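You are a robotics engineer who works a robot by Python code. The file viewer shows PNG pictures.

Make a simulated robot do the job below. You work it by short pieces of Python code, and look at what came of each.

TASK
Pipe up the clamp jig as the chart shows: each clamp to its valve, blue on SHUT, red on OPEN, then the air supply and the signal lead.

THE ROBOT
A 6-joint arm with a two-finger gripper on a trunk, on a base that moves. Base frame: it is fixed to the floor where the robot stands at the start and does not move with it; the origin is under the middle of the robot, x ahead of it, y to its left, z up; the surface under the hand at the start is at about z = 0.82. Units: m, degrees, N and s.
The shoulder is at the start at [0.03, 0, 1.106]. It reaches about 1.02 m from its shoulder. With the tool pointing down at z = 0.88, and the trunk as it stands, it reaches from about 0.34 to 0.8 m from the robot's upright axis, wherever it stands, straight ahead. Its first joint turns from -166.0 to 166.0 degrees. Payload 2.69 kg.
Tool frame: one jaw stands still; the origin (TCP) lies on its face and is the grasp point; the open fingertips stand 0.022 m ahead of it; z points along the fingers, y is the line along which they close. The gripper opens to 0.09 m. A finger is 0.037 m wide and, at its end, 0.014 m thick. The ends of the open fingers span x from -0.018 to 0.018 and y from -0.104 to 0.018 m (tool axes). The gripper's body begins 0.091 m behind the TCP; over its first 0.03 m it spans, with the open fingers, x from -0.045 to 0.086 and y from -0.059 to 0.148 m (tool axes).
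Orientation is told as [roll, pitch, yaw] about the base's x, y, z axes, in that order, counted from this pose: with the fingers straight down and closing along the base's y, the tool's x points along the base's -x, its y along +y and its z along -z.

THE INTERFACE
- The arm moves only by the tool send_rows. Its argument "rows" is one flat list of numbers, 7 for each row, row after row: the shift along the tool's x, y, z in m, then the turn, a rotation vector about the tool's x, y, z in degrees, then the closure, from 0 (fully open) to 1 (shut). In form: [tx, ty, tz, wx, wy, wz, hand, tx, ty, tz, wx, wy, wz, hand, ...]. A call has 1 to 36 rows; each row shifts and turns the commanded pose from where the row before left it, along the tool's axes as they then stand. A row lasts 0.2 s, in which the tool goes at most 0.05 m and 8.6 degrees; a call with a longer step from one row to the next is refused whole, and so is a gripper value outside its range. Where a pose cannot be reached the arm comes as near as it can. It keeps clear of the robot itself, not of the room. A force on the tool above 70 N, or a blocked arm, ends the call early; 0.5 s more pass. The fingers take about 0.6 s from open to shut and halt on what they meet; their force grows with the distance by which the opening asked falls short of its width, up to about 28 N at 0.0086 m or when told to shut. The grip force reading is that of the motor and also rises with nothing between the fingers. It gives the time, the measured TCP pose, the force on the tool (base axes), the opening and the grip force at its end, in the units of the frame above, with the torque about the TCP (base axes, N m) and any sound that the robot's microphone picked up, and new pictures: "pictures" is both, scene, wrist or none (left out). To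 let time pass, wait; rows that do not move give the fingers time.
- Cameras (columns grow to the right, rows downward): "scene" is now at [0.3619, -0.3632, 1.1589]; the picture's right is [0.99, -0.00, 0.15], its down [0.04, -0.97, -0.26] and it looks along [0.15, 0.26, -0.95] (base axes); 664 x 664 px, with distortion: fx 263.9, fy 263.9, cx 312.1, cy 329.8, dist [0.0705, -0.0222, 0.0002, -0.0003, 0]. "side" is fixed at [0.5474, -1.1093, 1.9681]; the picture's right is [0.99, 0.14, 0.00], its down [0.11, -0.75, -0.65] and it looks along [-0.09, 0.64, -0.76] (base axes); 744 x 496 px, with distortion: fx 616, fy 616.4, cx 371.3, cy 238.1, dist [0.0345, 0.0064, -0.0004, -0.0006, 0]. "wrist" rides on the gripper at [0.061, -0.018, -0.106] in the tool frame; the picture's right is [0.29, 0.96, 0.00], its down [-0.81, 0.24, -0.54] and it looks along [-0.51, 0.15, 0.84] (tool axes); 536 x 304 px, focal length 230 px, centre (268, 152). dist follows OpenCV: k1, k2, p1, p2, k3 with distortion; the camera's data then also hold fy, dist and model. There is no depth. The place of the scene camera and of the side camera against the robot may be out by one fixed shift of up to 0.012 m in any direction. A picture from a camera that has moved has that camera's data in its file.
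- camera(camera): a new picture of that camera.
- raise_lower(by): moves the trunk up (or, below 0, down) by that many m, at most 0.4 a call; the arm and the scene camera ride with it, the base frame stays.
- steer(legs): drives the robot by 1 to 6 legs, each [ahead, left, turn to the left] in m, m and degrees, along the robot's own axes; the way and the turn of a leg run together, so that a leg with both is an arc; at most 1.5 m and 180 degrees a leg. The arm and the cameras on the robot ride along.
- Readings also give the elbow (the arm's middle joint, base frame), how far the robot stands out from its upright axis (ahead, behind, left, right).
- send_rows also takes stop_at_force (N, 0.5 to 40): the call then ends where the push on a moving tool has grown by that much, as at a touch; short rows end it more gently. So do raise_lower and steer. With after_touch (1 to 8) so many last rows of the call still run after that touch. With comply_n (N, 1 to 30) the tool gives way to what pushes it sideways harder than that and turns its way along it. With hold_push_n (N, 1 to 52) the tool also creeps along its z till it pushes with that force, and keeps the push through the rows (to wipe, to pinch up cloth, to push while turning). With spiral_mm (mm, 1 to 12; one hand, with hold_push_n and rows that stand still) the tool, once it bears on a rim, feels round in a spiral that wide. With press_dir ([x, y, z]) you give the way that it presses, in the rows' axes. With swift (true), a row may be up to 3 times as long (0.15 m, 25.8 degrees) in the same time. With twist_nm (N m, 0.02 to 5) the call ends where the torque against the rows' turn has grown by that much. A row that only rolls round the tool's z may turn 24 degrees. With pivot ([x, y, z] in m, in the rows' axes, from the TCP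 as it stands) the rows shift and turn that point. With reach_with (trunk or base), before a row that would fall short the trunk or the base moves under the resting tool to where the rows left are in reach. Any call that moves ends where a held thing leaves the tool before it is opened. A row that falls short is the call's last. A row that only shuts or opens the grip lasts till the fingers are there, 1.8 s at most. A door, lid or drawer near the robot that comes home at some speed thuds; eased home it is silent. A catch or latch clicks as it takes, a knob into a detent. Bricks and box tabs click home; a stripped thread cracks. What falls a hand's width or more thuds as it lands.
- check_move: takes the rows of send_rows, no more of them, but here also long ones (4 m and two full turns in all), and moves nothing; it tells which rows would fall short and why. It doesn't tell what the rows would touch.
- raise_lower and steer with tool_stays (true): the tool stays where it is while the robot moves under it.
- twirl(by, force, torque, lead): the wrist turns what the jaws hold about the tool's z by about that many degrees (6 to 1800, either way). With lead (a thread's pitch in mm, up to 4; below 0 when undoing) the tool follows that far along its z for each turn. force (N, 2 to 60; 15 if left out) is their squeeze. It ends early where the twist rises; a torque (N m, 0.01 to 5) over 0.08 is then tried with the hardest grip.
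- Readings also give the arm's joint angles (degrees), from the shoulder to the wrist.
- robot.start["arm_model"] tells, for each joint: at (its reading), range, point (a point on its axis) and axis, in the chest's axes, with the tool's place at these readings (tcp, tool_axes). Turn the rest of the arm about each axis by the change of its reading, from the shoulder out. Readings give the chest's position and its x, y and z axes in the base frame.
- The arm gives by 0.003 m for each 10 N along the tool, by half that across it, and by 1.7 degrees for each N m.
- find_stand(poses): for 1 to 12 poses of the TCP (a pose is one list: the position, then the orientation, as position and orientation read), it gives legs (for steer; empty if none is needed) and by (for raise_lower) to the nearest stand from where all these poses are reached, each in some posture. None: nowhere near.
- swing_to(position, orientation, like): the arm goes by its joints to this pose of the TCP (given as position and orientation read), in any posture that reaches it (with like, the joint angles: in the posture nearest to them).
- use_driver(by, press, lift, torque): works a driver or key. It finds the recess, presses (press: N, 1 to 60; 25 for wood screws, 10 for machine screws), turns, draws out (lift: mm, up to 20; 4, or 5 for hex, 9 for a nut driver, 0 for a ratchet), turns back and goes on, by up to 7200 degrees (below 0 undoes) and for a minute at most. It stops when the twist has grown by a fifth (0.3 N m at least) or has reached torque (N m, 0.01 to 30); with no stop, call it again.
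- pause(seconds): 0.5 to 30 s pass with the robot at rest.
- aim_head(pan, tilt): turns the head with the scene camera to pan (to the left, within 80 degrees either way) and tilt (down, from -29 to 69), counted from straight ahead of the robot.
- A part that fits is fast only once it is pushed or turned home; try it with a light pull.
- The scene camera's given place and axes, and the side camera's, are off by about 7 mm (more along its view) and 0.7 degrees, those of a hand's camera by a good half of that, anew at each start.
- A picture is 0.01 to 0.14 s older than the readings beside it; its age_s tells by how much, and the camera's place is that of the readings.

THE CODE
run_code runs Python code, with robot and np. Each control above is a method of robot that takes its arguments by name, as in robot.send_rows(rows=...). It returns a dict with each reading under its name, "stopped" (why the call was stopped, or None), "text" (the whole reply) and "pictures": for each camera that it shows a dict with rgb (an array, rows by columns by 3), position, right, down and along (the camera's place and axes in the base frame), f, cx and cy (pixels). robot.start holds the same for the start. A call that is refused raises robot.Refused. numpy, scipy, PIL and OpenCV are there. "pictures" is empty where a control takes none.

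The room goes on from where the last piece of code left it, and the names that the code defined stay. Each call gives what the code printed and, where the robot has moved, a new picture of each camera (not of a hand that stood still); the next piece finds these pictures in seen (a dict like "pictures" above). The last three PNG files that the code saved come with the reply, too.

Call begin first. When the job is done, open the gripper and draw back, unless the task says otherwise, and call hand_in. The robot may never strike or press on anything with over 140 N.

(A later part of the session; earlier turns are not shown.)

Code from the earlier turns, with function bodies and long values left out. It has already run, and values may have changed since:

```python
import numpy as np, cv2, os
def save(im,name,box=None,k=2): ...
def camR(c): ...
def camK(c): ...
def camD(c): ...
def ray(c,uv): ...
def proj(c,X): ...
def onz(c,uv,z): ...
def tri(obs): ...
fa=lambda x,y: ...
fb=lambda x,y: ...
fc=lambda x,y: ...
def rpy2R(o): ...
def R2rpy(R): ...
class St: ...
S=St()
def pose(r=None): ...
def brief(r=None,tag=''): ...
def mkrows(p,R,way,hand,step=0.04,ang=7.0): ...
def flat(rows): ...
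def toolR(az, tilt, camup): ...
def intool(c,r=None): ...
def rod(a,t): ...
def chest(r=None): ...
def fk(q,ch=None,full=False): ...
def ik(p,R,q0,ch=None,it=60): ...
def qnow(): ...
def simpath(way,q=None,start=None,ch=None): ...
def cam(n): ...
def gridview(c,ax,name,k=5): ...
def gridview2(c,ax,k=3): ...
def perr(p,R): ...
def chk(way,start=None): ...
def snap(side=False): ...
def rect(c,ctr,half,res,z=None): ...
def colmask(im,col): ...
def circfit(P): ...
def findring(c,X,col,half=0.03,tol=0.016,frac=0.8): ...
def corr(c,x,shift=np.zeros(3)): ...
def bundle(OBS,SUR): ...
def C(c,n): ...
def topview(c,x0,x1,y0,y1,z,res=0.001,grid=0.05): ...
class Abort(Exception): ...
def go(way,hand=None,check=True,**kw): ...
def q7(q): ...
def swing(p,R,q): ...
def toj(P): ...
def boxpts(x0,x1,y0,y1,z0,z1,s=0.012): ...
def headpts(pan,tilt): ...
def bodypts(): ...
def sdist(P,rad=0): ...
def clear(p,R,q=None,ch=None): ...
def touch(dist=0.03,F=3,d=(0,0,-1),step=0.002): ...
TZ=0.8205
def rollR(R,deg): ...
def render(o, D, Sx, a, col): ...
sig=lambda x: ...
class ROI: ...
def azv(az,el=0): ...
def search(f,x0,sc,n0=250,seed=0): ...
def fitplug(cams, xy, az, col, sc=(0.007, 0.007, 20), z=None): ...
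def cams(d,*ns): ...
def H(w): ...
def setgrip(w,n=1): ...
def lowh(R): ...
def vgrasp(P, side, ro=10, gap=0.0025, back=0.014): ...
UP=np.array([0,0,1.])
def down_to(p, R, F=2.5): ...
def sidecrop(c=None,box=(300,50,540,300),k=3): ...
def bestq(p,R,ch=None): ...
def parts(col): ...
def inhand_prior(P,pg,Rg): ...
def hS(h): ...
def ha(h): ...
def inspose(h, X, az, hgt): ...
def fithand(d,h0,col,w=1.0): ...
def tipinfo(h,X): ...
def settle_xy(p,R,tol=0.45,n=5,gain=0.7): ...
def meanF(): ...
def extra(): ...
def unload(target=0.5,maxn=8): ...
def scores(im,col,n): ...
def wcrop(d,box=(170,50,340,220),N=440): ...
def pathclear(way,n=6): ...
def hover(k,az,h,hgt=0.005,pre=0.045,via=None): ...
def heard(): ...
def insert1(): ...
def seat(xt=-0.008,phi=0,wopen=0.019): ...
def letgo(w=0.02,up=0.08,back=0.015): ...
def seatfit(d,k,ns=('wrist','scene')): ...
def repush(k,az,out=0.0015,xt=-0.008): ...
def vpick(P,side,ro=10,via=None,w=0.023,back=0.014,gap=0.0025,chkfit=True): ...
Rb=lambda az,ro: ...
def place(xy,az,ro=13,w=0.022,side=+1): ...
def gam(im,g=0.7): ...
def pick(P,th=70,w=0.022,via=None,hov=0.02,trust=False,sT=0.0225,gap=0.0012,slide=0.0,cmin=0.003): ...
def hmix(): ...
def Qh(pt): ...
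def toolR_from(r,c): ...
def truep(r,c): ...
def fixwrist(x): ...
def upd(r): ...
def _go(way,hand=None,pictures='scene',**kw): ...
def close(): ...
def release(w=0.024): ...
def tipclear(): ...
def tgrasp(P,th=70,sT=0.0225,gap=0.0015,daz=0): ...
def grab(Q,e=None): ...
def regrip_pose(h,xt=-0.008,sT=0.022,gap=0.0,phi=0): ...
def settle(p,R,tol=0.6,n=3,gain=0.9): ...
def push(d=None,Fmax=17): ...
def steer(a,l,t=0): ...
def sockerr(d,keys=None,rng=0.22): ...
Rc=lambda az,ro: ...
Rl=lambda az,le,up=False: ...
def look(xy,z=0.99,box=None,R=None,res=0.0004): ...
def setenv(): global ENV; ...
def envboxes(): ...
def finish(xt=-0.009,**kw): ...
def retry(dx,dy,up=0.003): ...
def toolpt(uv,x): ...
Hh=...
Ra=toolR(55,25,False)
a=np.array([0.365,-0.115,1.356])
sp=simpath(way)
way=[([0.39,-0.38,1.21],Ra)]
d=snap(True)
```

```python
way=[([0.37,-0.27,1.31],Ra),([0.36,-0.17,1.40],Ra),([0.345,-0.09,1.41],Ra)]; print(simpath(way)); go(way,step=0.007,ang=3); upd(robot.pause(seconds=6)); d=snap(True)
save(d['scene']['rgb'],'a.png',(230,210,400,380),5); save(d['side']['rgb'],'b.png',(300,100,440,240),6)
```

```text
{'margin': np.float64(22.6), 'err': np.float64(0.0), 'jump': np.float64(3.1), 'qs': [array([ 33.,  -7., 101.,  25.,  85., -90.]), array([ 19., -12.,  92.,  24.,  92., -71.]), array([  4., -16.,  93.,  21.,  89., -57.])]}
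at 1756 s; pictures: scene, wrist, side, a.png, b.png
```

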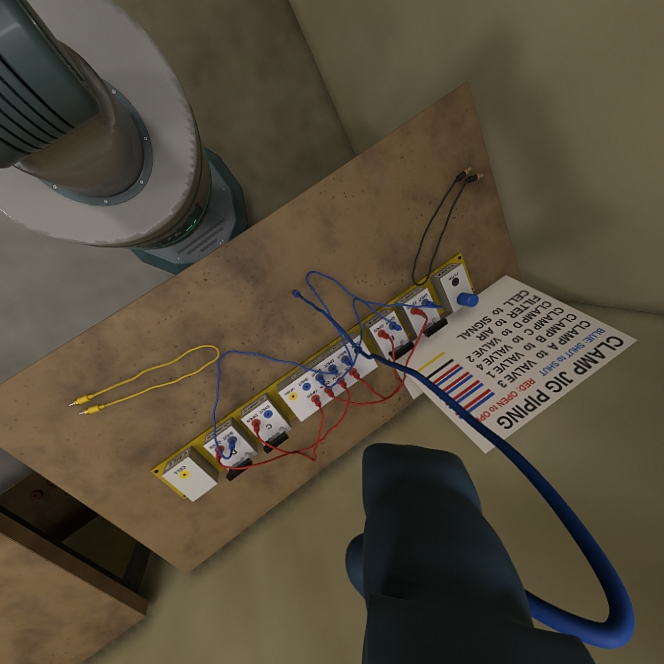

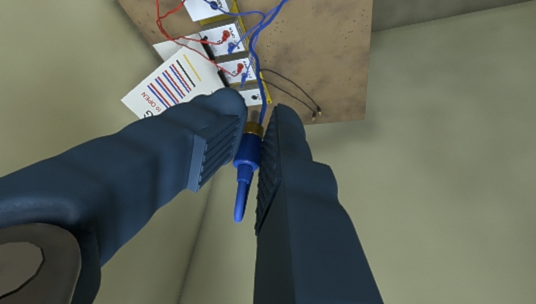

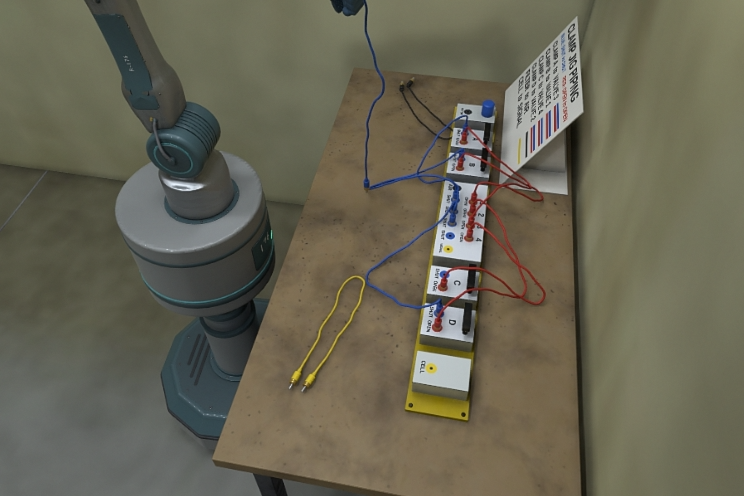

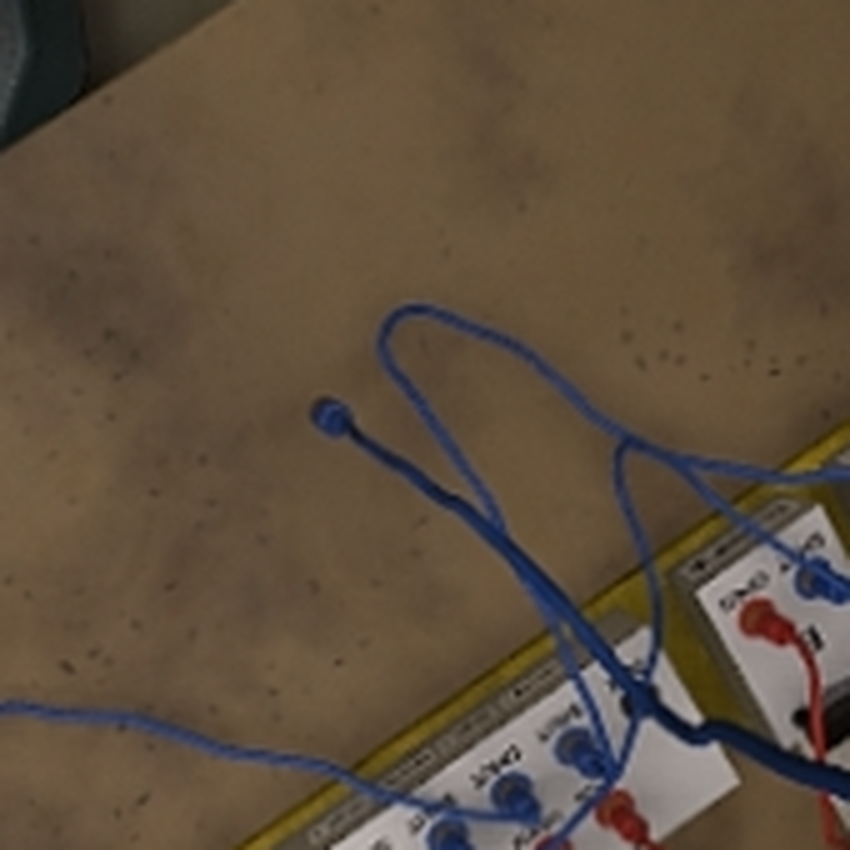

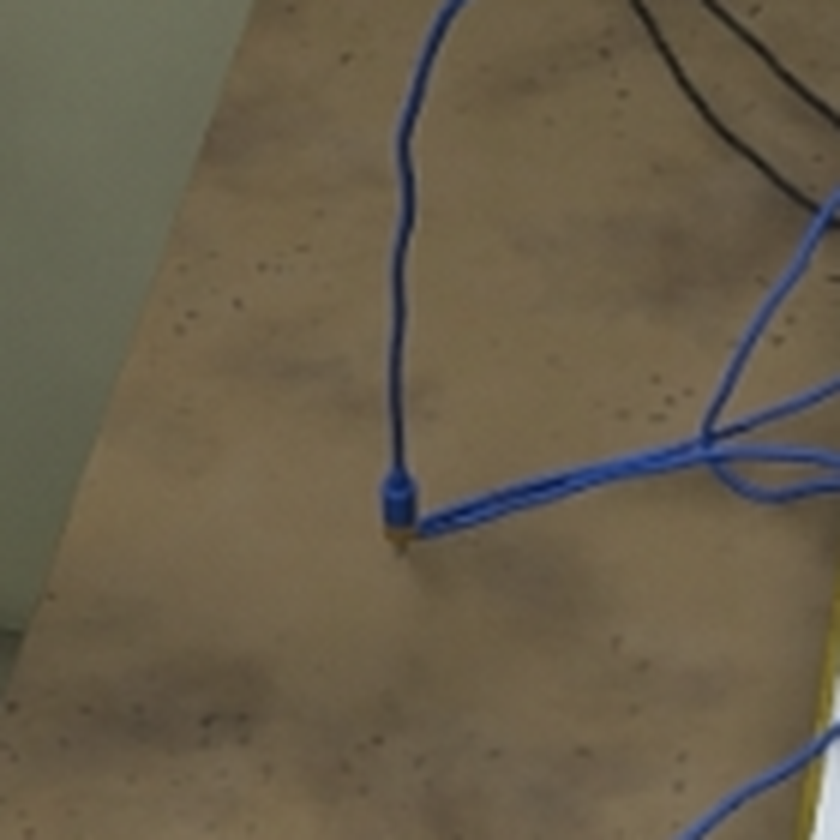

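```python
X,e=tri([(C(d['scene'],'scene'),(296,293.5)),(C(d['side'],'side'),(366.7,184))]); print(X,e)
p=S.cmd[0].copy(); dz=X[2]-0.029-TZ; print(dz)
a=p+np.array([0.36-X[0],0,-dz])
way=[(a+np.array([0,0.005,0.014]),Ra)]; go(way,step=0.005,ang=3); upd(robot.pause(seconds=2))
way=[(a+np.array([0.0,-0.06,-0.008]),Ra),(a+np.array([0.005,-0.13,-0.035]),Ra),(a+np.array([0.02,-0.20,-0.10]),Ra),(a+np.array([0.06,-0.24,-0.2]),Ra)]
sp=simpath(way); print(sp,way[-1][0])
if sp['margin']>8: go(way,step=0.007,ang=3)
d=snap(True); save(d['scene']['rgb'],'a.png',(280,110,480,330),4)
```

```text
[ 0.3793 -0.0319  0.9013] [0.0002, 0.0002]
0.05184961757175144
{'margin': np.float64(28.9), 'err': np.float64(0.0), 'jump': np.float64(4.5), 'qs': [array([ 17., -19., 105.,  24.,  86., -72.]), array([ 29., -15., 106.,  25.,  86., -85.]), array([ 38.,  -7., 110.,  25.,  80., -98.]), array([  39.,    4.,  113.,   27.,   67., -105.])]} [ 0.3857 -0.33    1.1582]
at 1773 s; pictures: scene, wrist, side, a.png
```

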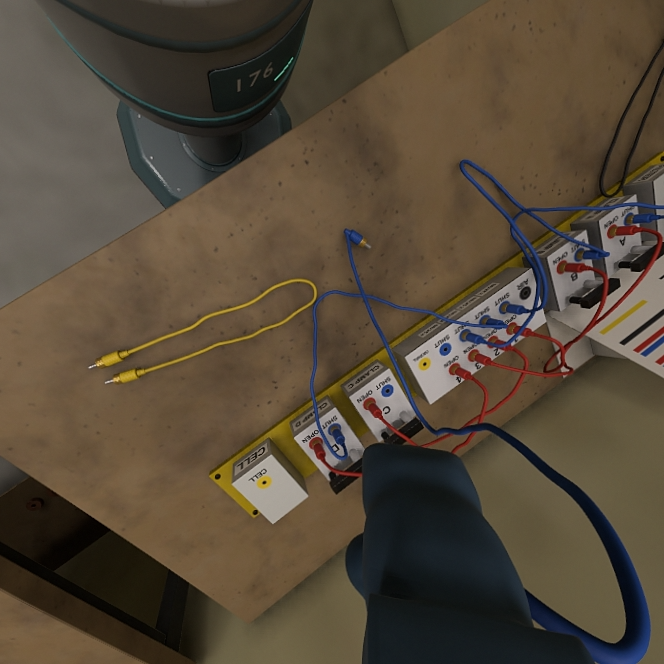

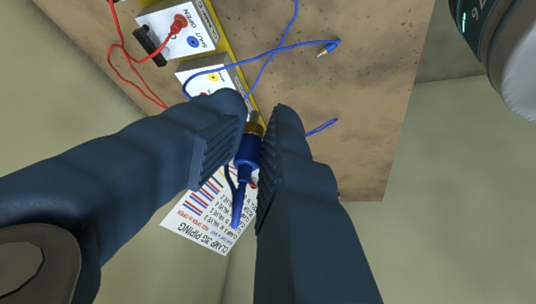

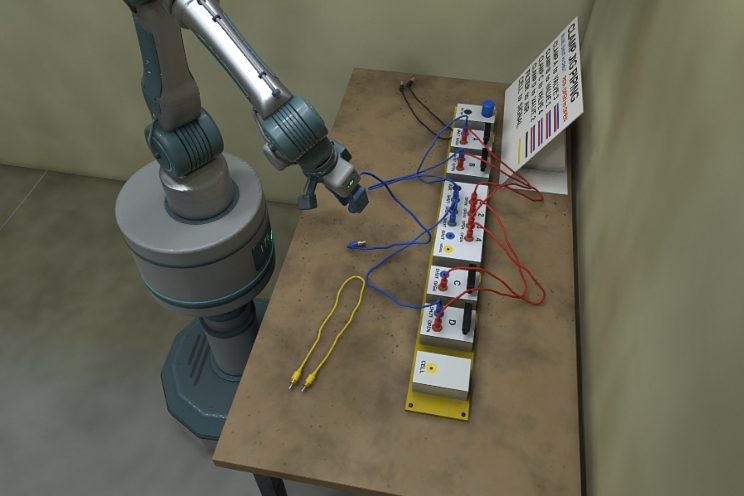

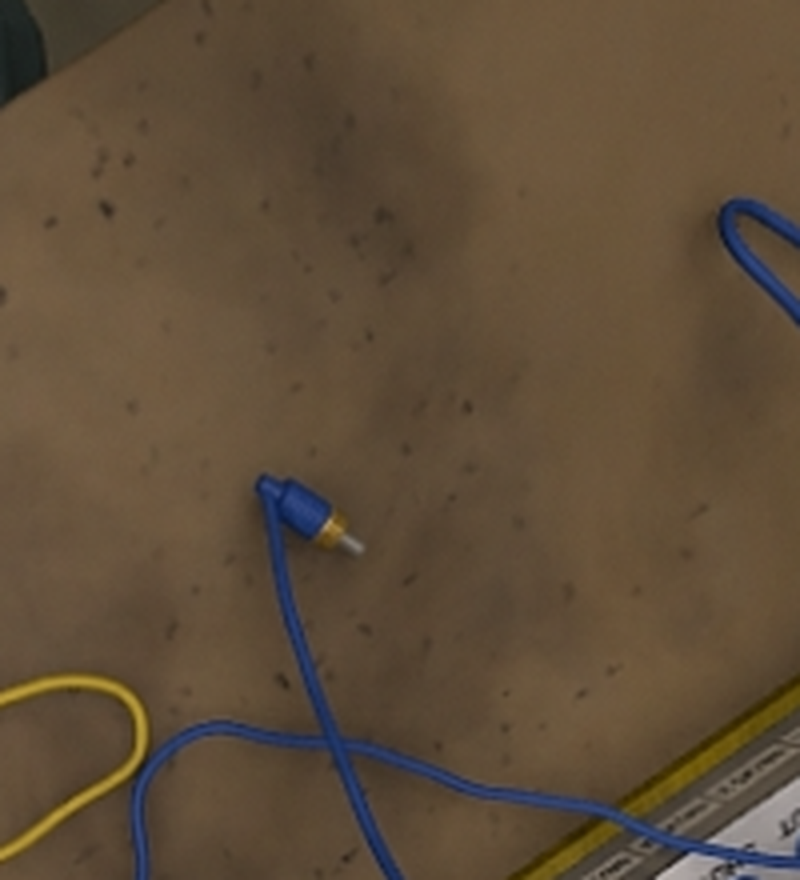

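```python
Rb=toolR(30,22,False)
way=[([0.30,-0.45,1.15],Rb),([0.27,-0.53,1.15],Rb)]; print(simpath(way)); go(way,step=0.006,ang=3); d=snap(True); save(d['side']['rgb'],'a.png',(280,200,440,340),5)
```

```text
{'margin': np.float64(31.7), 'err': np.float64(0.0), 'jump': np.float64(2.6), 'qs': [array([ 58.,   3., 115.,  25.,  63., -99.]), array([  66.,   10.,  106.,   24.,   68., -105.])]}
at 1782 s; pictures: scene, wrist, side, a.png
```

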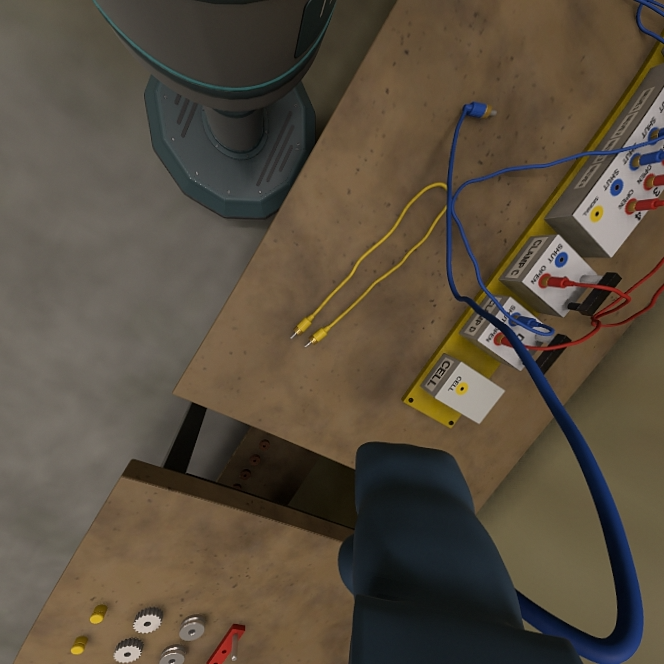

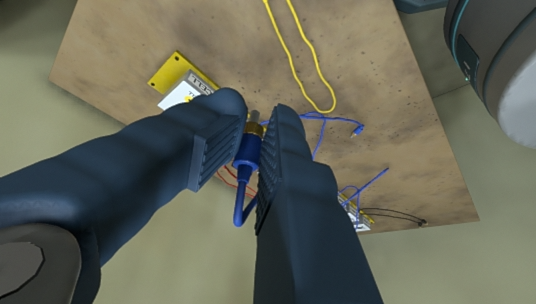

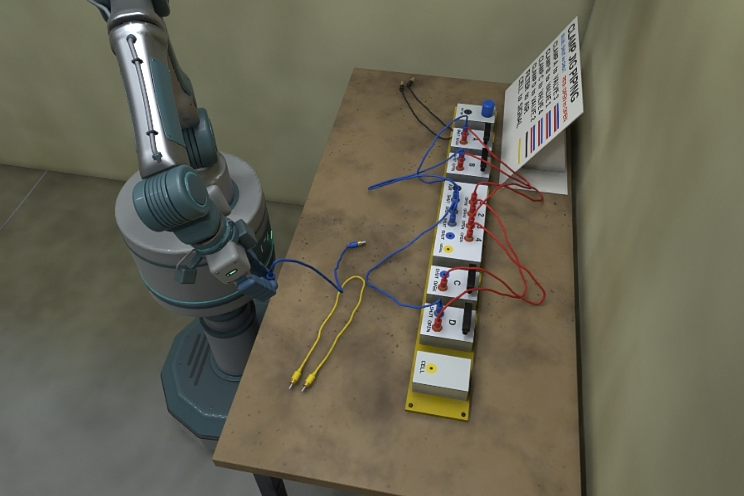

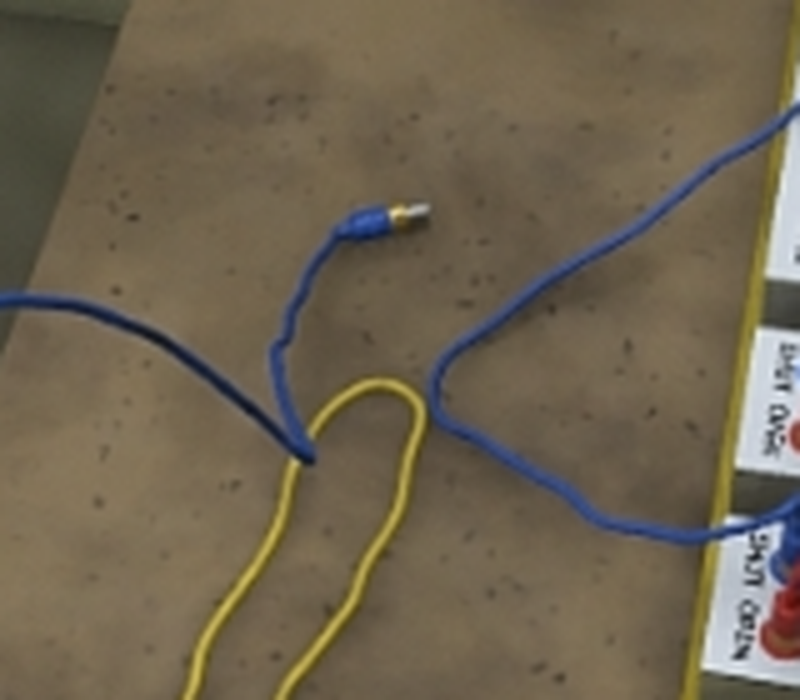

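```python
way=[([0.265,-0.60,1.14],Rb)]; print(simpath(way)); go(way,step=0.004,ang=3); d=snap(True); save(d['side']['rgb'],'a.png',(280,200,440,340),5)
```

```text
{'margin': np.float64(43.5), 'err': np.float64(0.0), 'jump': np.float64(2.9), 'qs': [array([  70.,   19.,   96.,   23.,   71., -108.])]}
at 1787 s; pictures: scene, wrist, side, a.png
```

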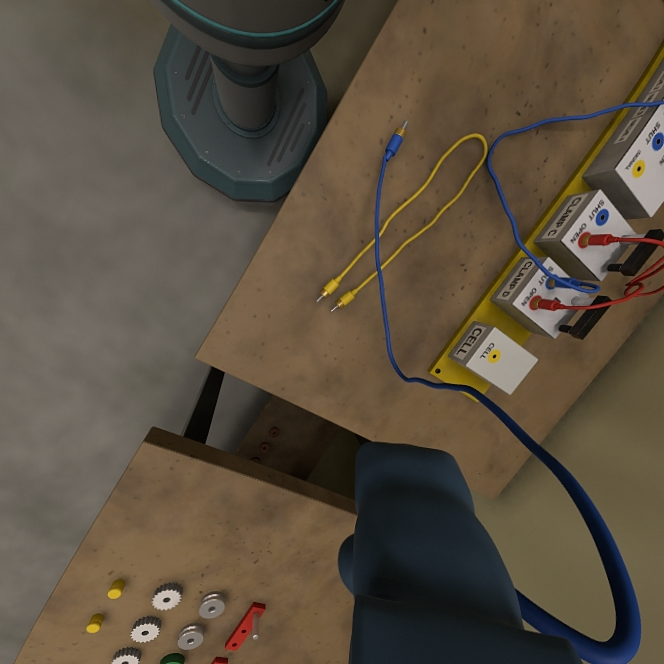

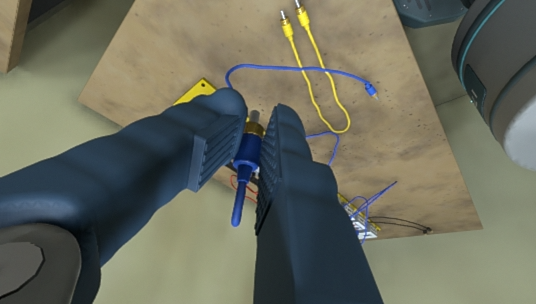

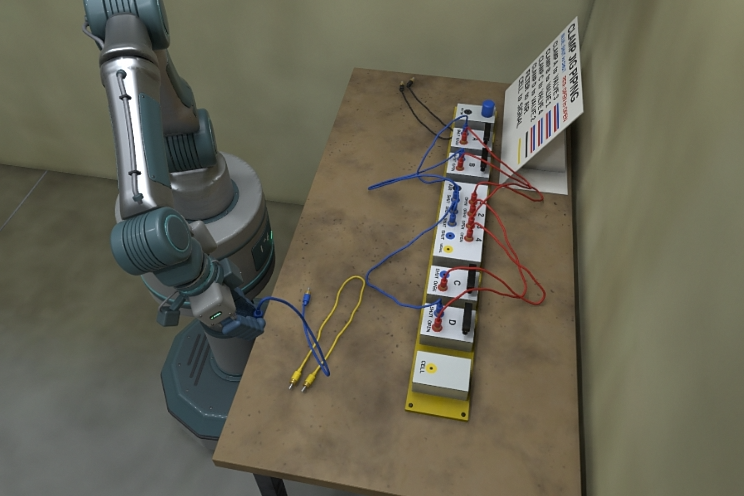

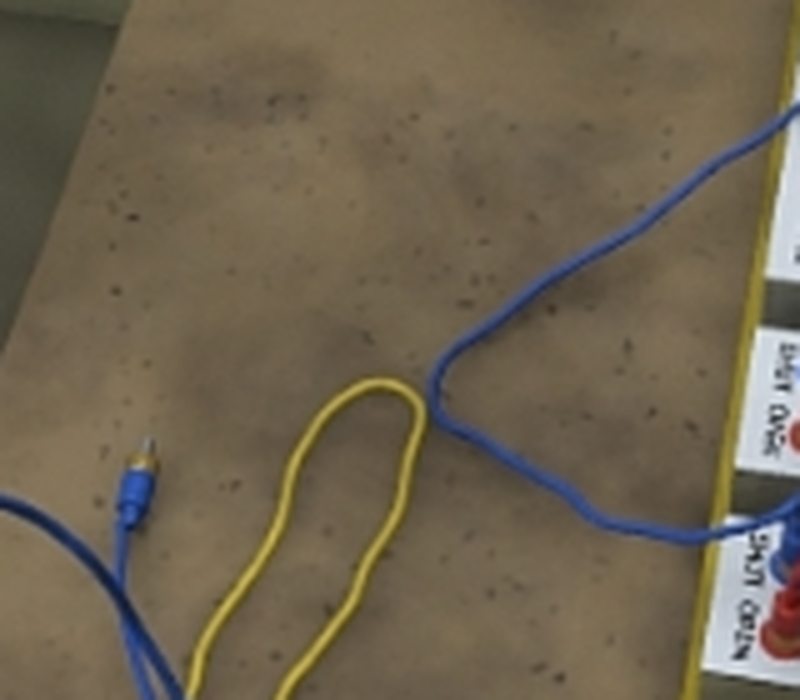

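```python
Rc=toolR(50,25,False)
way=[([0.38,-0.63,1.06],toolR(35,24,False)),([0.48,-0.58,1.03],Rc),([0.52,-0.46,1.03],Rc)]; print(simpath(way),pathclear(way)); go(way,step=0.006,ang=3); d=snap(True); save(d['side']['rgb'],'a.png',(260,240,460,420),5)
```

```text
{'margin': np.float64(44.7), 'err': np.float64(0.0), 'jump': np.float64(2.5), 'qs': [array([  61.,   34.,   84.,   26.,   67., -107.]), array([  51.,   42.,   76.,   26.,   70., -111.]), array([  41.,   34.,   90.,   29.,   60., -106.])]} (0.0919, 'plugDo')
at 1803 s; pictures: scene, wrist, side, a.png
```

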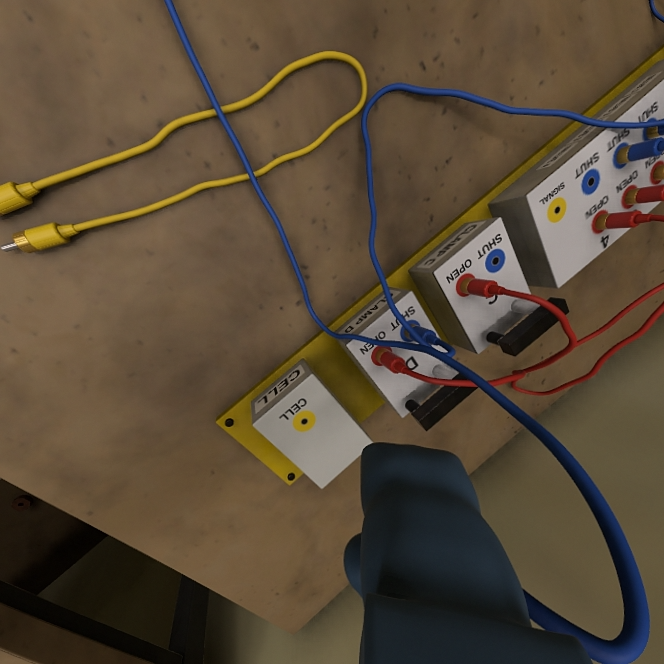

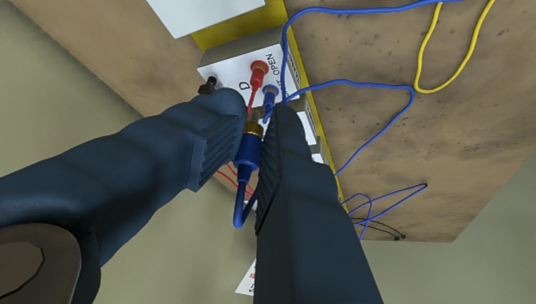

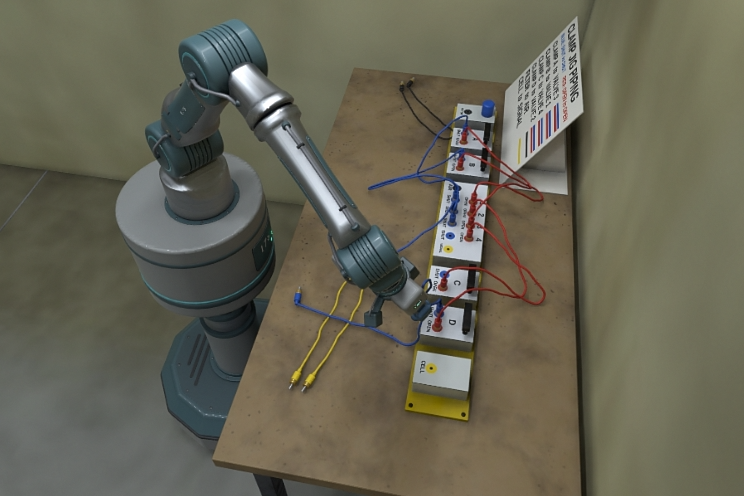

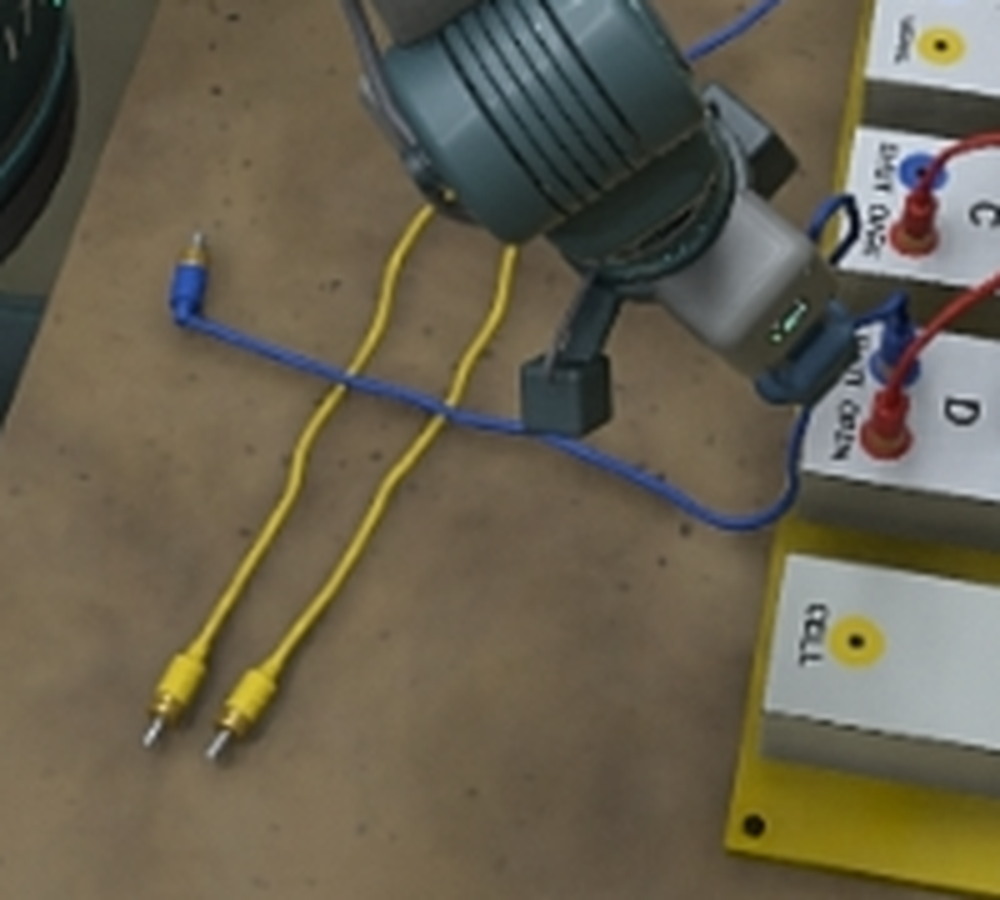

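```python
Rc=toolR(55,26,False)
way=[([0.52,-0.43,1.15],Rc),([0.52,-0.24,1.15],Rc),([0.53,-0.18,1.08],Rc),([0.535,-0.18,1.0],Rc)]; print(simpath(way),pathclear(way)); go(way,step=0.006,ang=3); d=snap(True); save(d['side']['rgb'],'a.png',(260,180,480,380),4.5)
h2,q,im=fithand(d,Hh,'b'); print(Hh,h2,q); save(im,'b.png',None,1)
```

```text
{'margin': np.float64(33.8), 'err': np.float64(0.0), 'jump': np.float64(2.6), 'qs': [array([  39.,   26.,   83.,   27.,   74., -102.]), array([ 21.,  14., 102.,  29.,  61., -89.]), array([ 14.,  17., 110.,  33.,  48., -89.]), array([ 14.,  24., 113.,  40.,  40., -99.])]} (0.0778, 'plugs3')
[-0.0047 -0.0065  0.0252 62.9838 -1.6874] [-0.0051 -0.0062  0.0257 62.8974 -1.4051] 0.57
at 1822 s; pictures: scene, wrist, side, a.png, b.png
```

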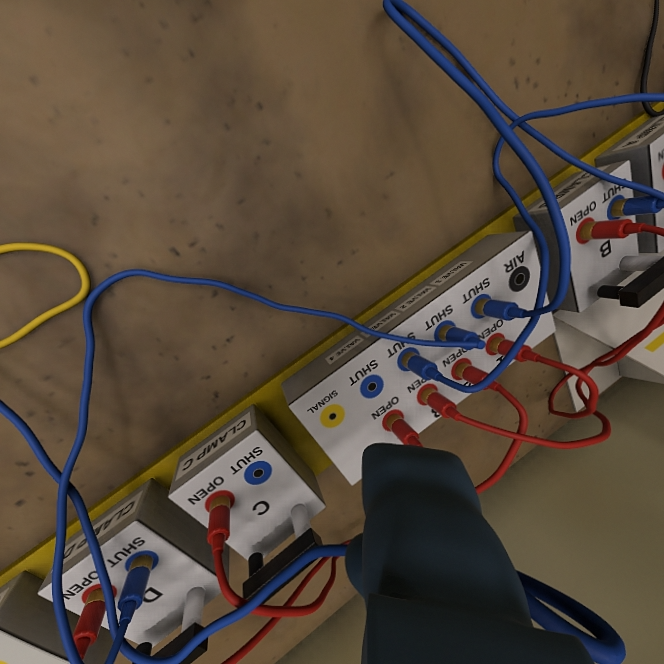

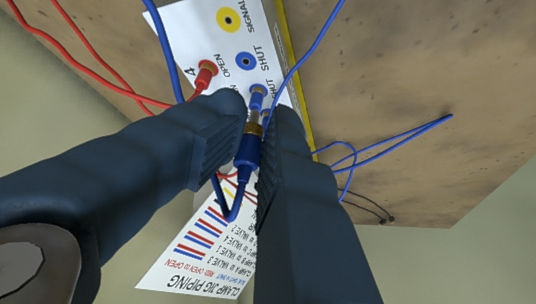

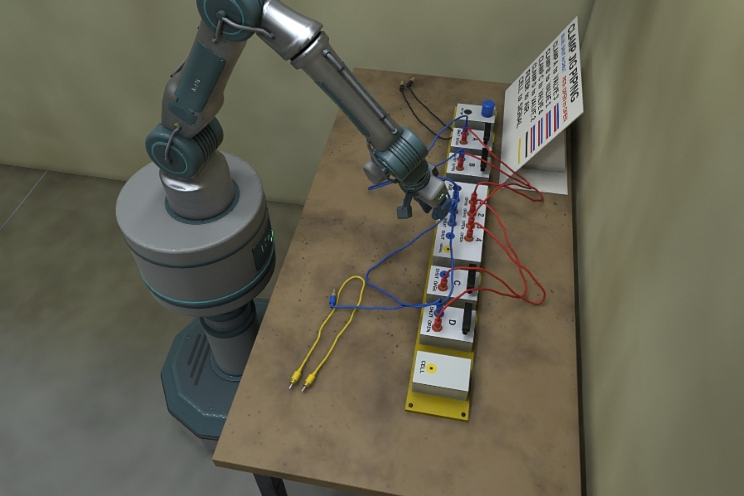

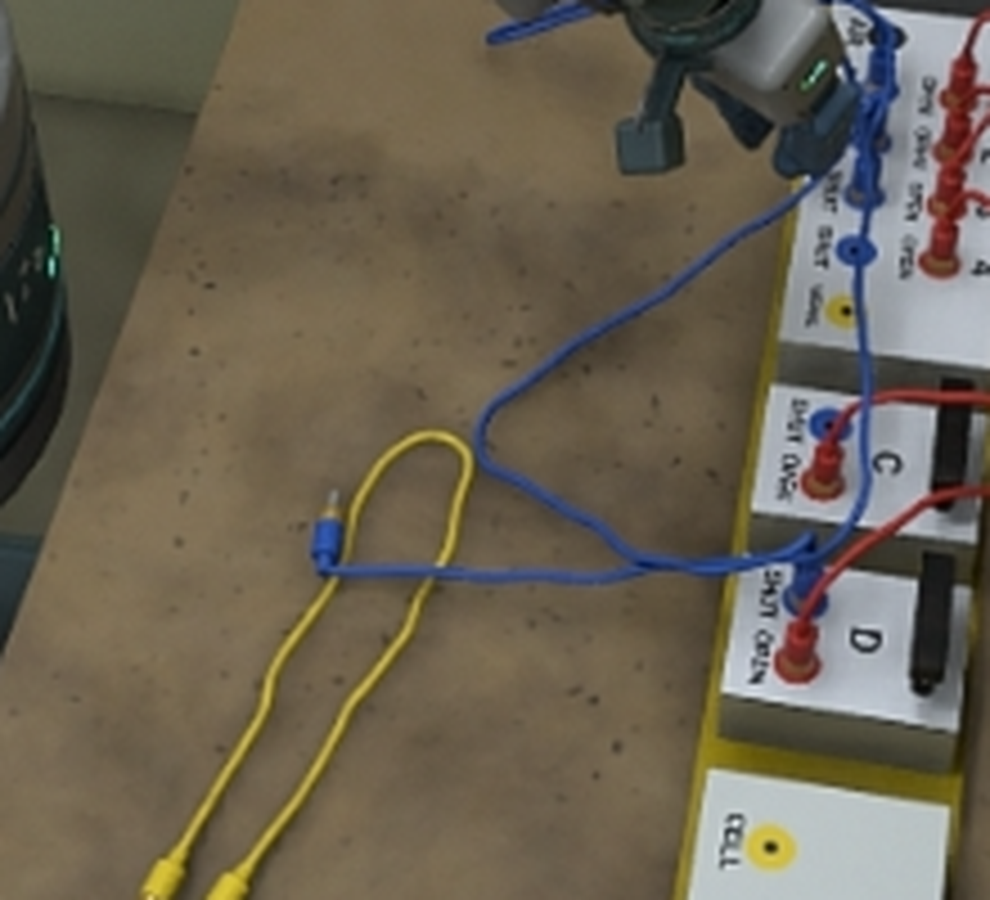

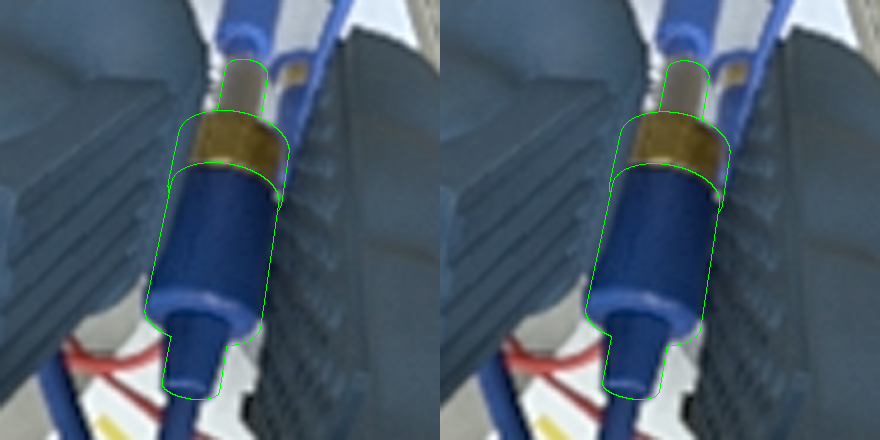

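```python
way=[([0.52,-0.25,1.10],Rc),([0.46,-0.32,1.22],Rc),([0.35,-0.30,1.30],Rc)]; print(simpath(way),pathclear(way)); go(way,step=0.007,ang=3); d=snap(True); save(d['side']['rgb'],'a.png',(260,130,480,380),4)
```

```text
{'margin': np.float64(28.6), 'err': np.float64(0.0), 'jump': np.float64(2.5), 'qs': [array([ 22.,  17., 106.,  31.,  55., -95.]), array([ 33.,   9.,  98.,  27.,  74., -95.]), array([ 40.,  -7., 103.,  26.,  86., -96.])]} (0.097, 'plugs3')
at 1835 s; pictures: scene, wrist, side, a.png
```

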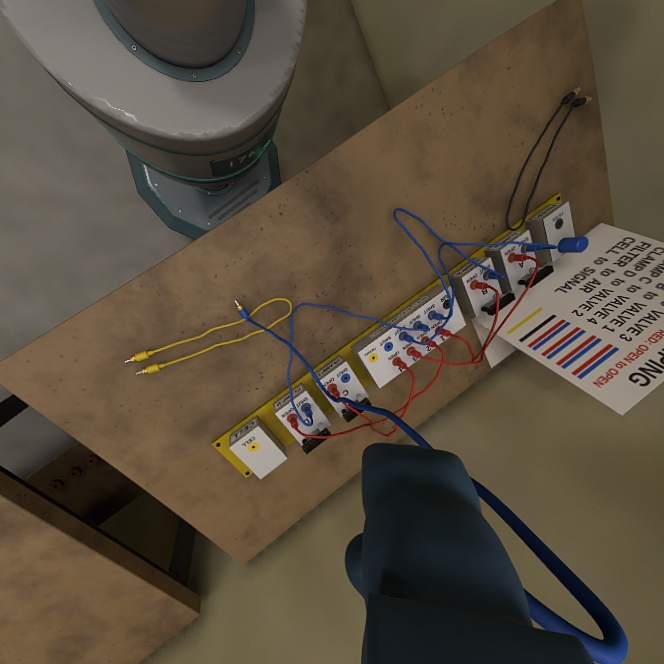

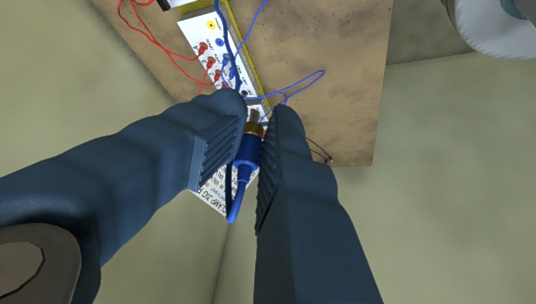

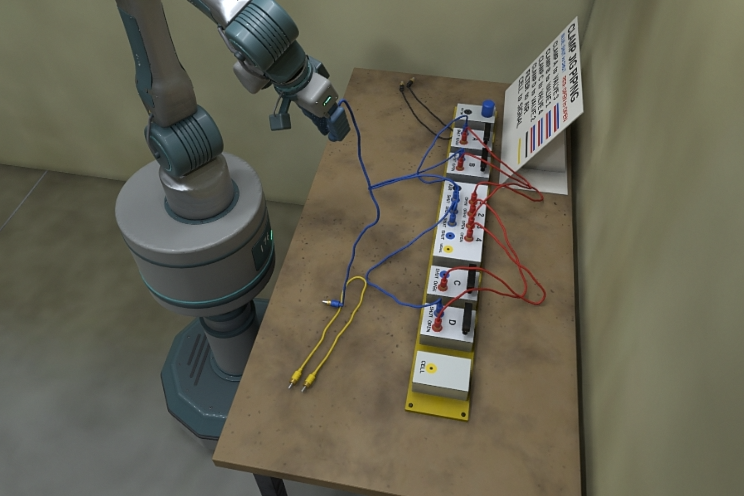

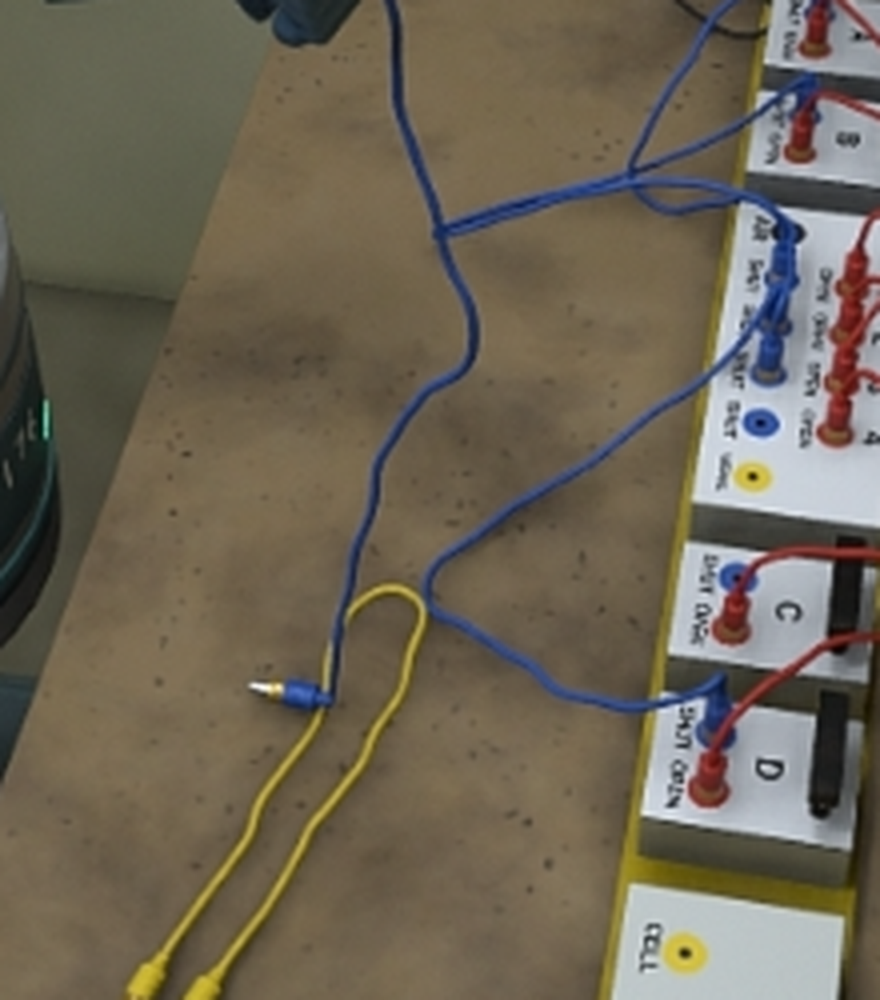

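```python
way=[([0.33,-0.18,1.27],Rc),([0.33,-0.08,1.24],Rc)]; print(simpath(way),pathclear(way)); go(way,step=0.005,ang=3); d=snap(True); save(d['side']['rgb'],'a.png',(260,130,480,380),4)
```

```text
{'margin': np.float64(23.2), 'err': np.float64(0.0), 'jump': np.float64(3.5), 'qs': [array([ 23., -18., 117.,  26.,  76., -83.]), array([  3., -21., 124.,  24.,  64., -66.])]} (0.3771, 'plugs2')
at 1846 s; pictures: scene, wrist, side, a.png
```

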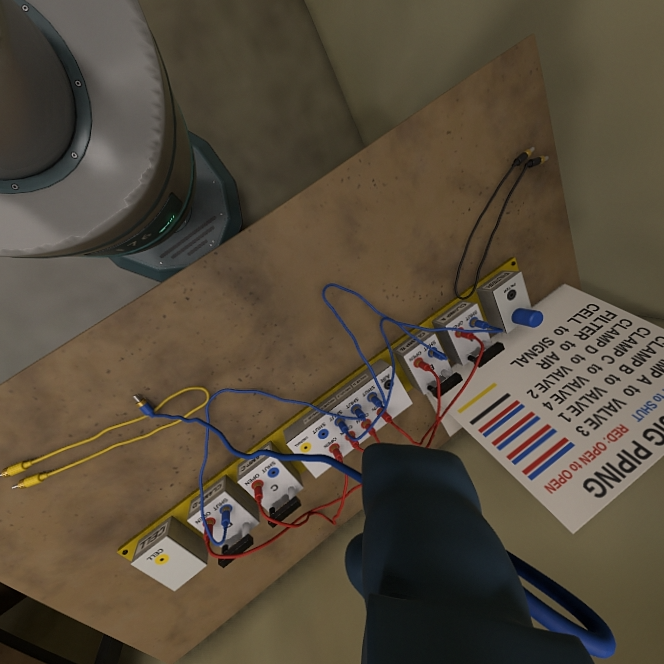

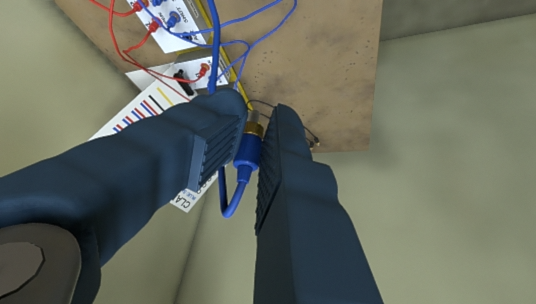

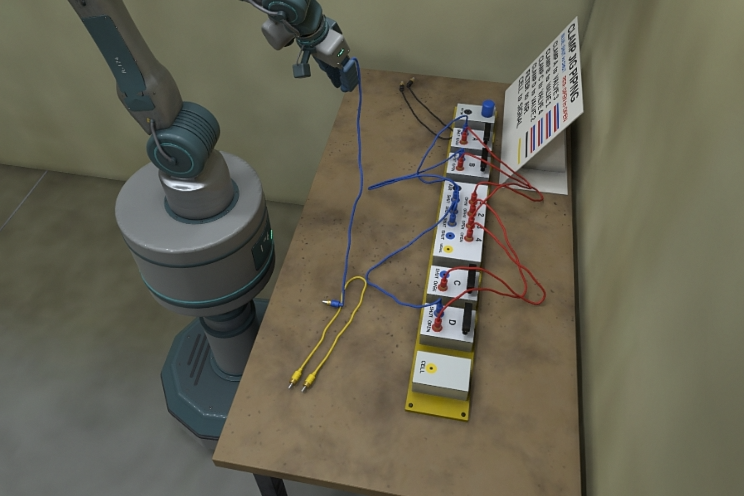

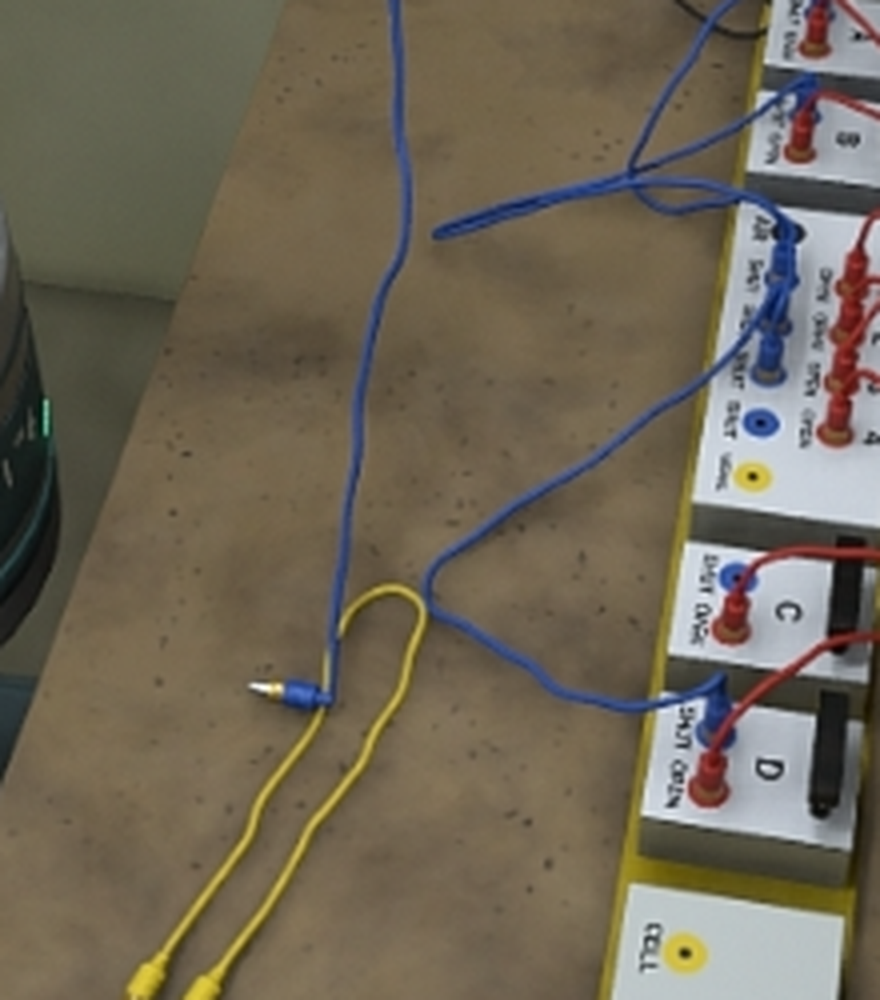

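```python
ims=[]
for y in (-0.055,-0.03):
    go([([0.335,y,1.24],Rc)],step=0.004,ang=3); upd(robot.pause(seconds=1)); d=snap(True); ims.append(d['side']['rgb'][170:340,280:420])
save(np.hstack(ims),'a.png',None,4)
```

```text
at 1853 s; pictures: scene, wrist, side, a.png
```

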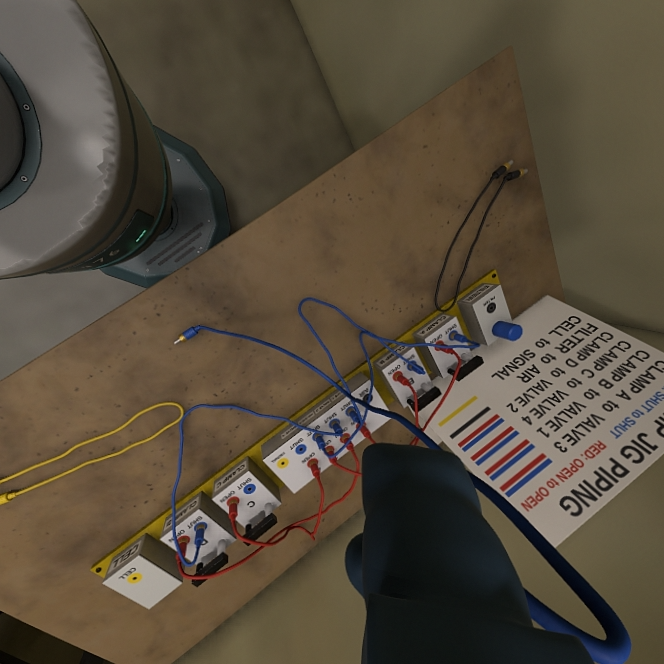

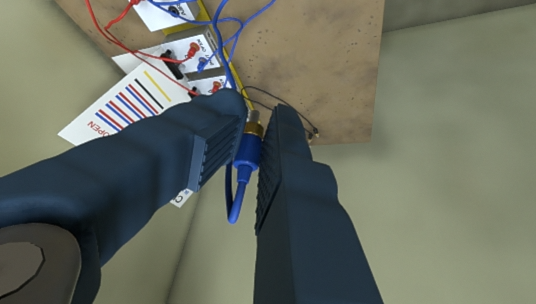

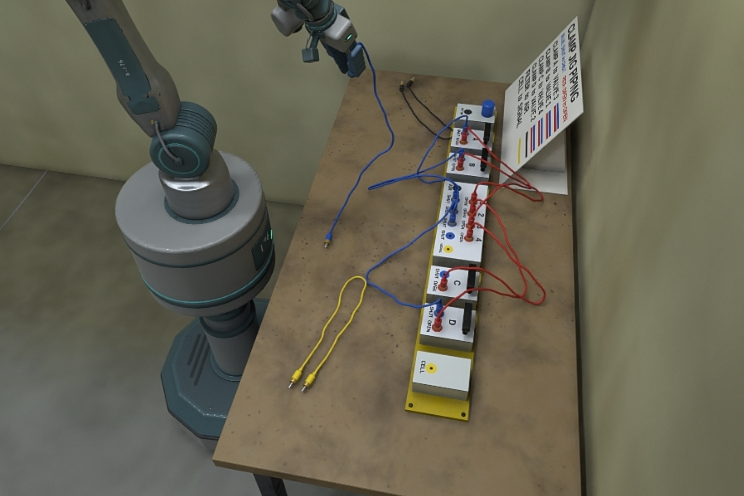

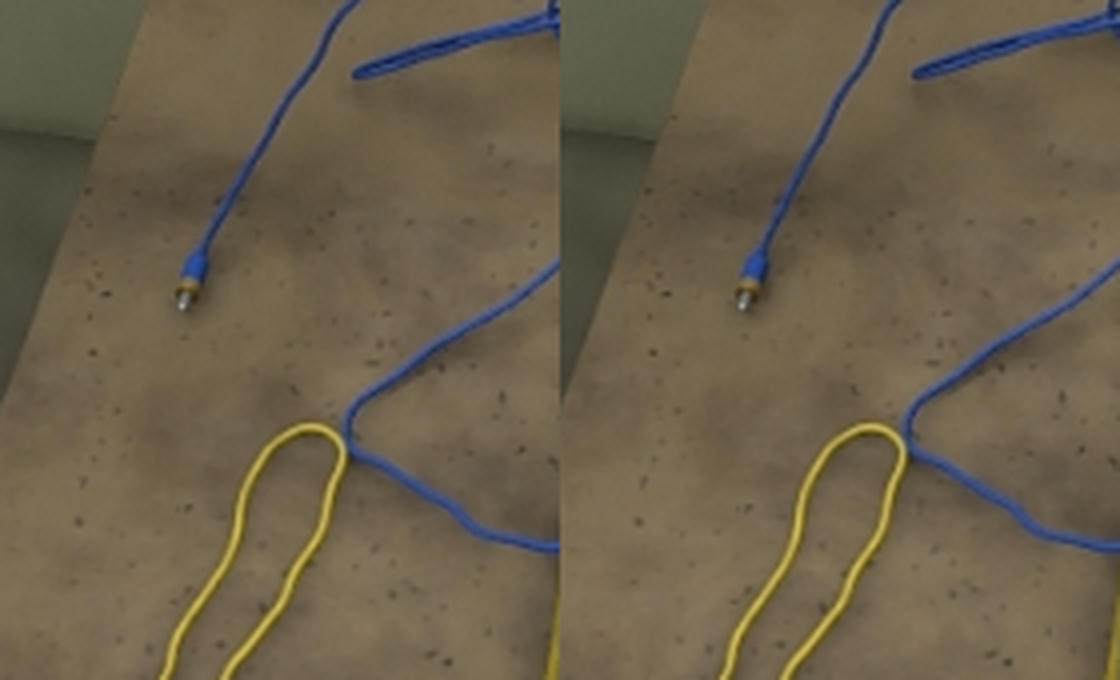

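```python
ims=[]
for way in ([([0.44,-0.12,1.24],Rc),([0.50,-0.22,1.21],Rc)],[([0.51,-0.27,1.10],Rc)],[([0.51,-0.25,1.02],Rc)]):
    go(way,step=0.006,ang=3); d=snap(True); ims.append(d['side']['rgb'][150:350,270:480])
save(np.hstack(ims),'a.png',None,2.7)
```

```text
at 1873 s; pictures: scene, wrist, side, a.png
```

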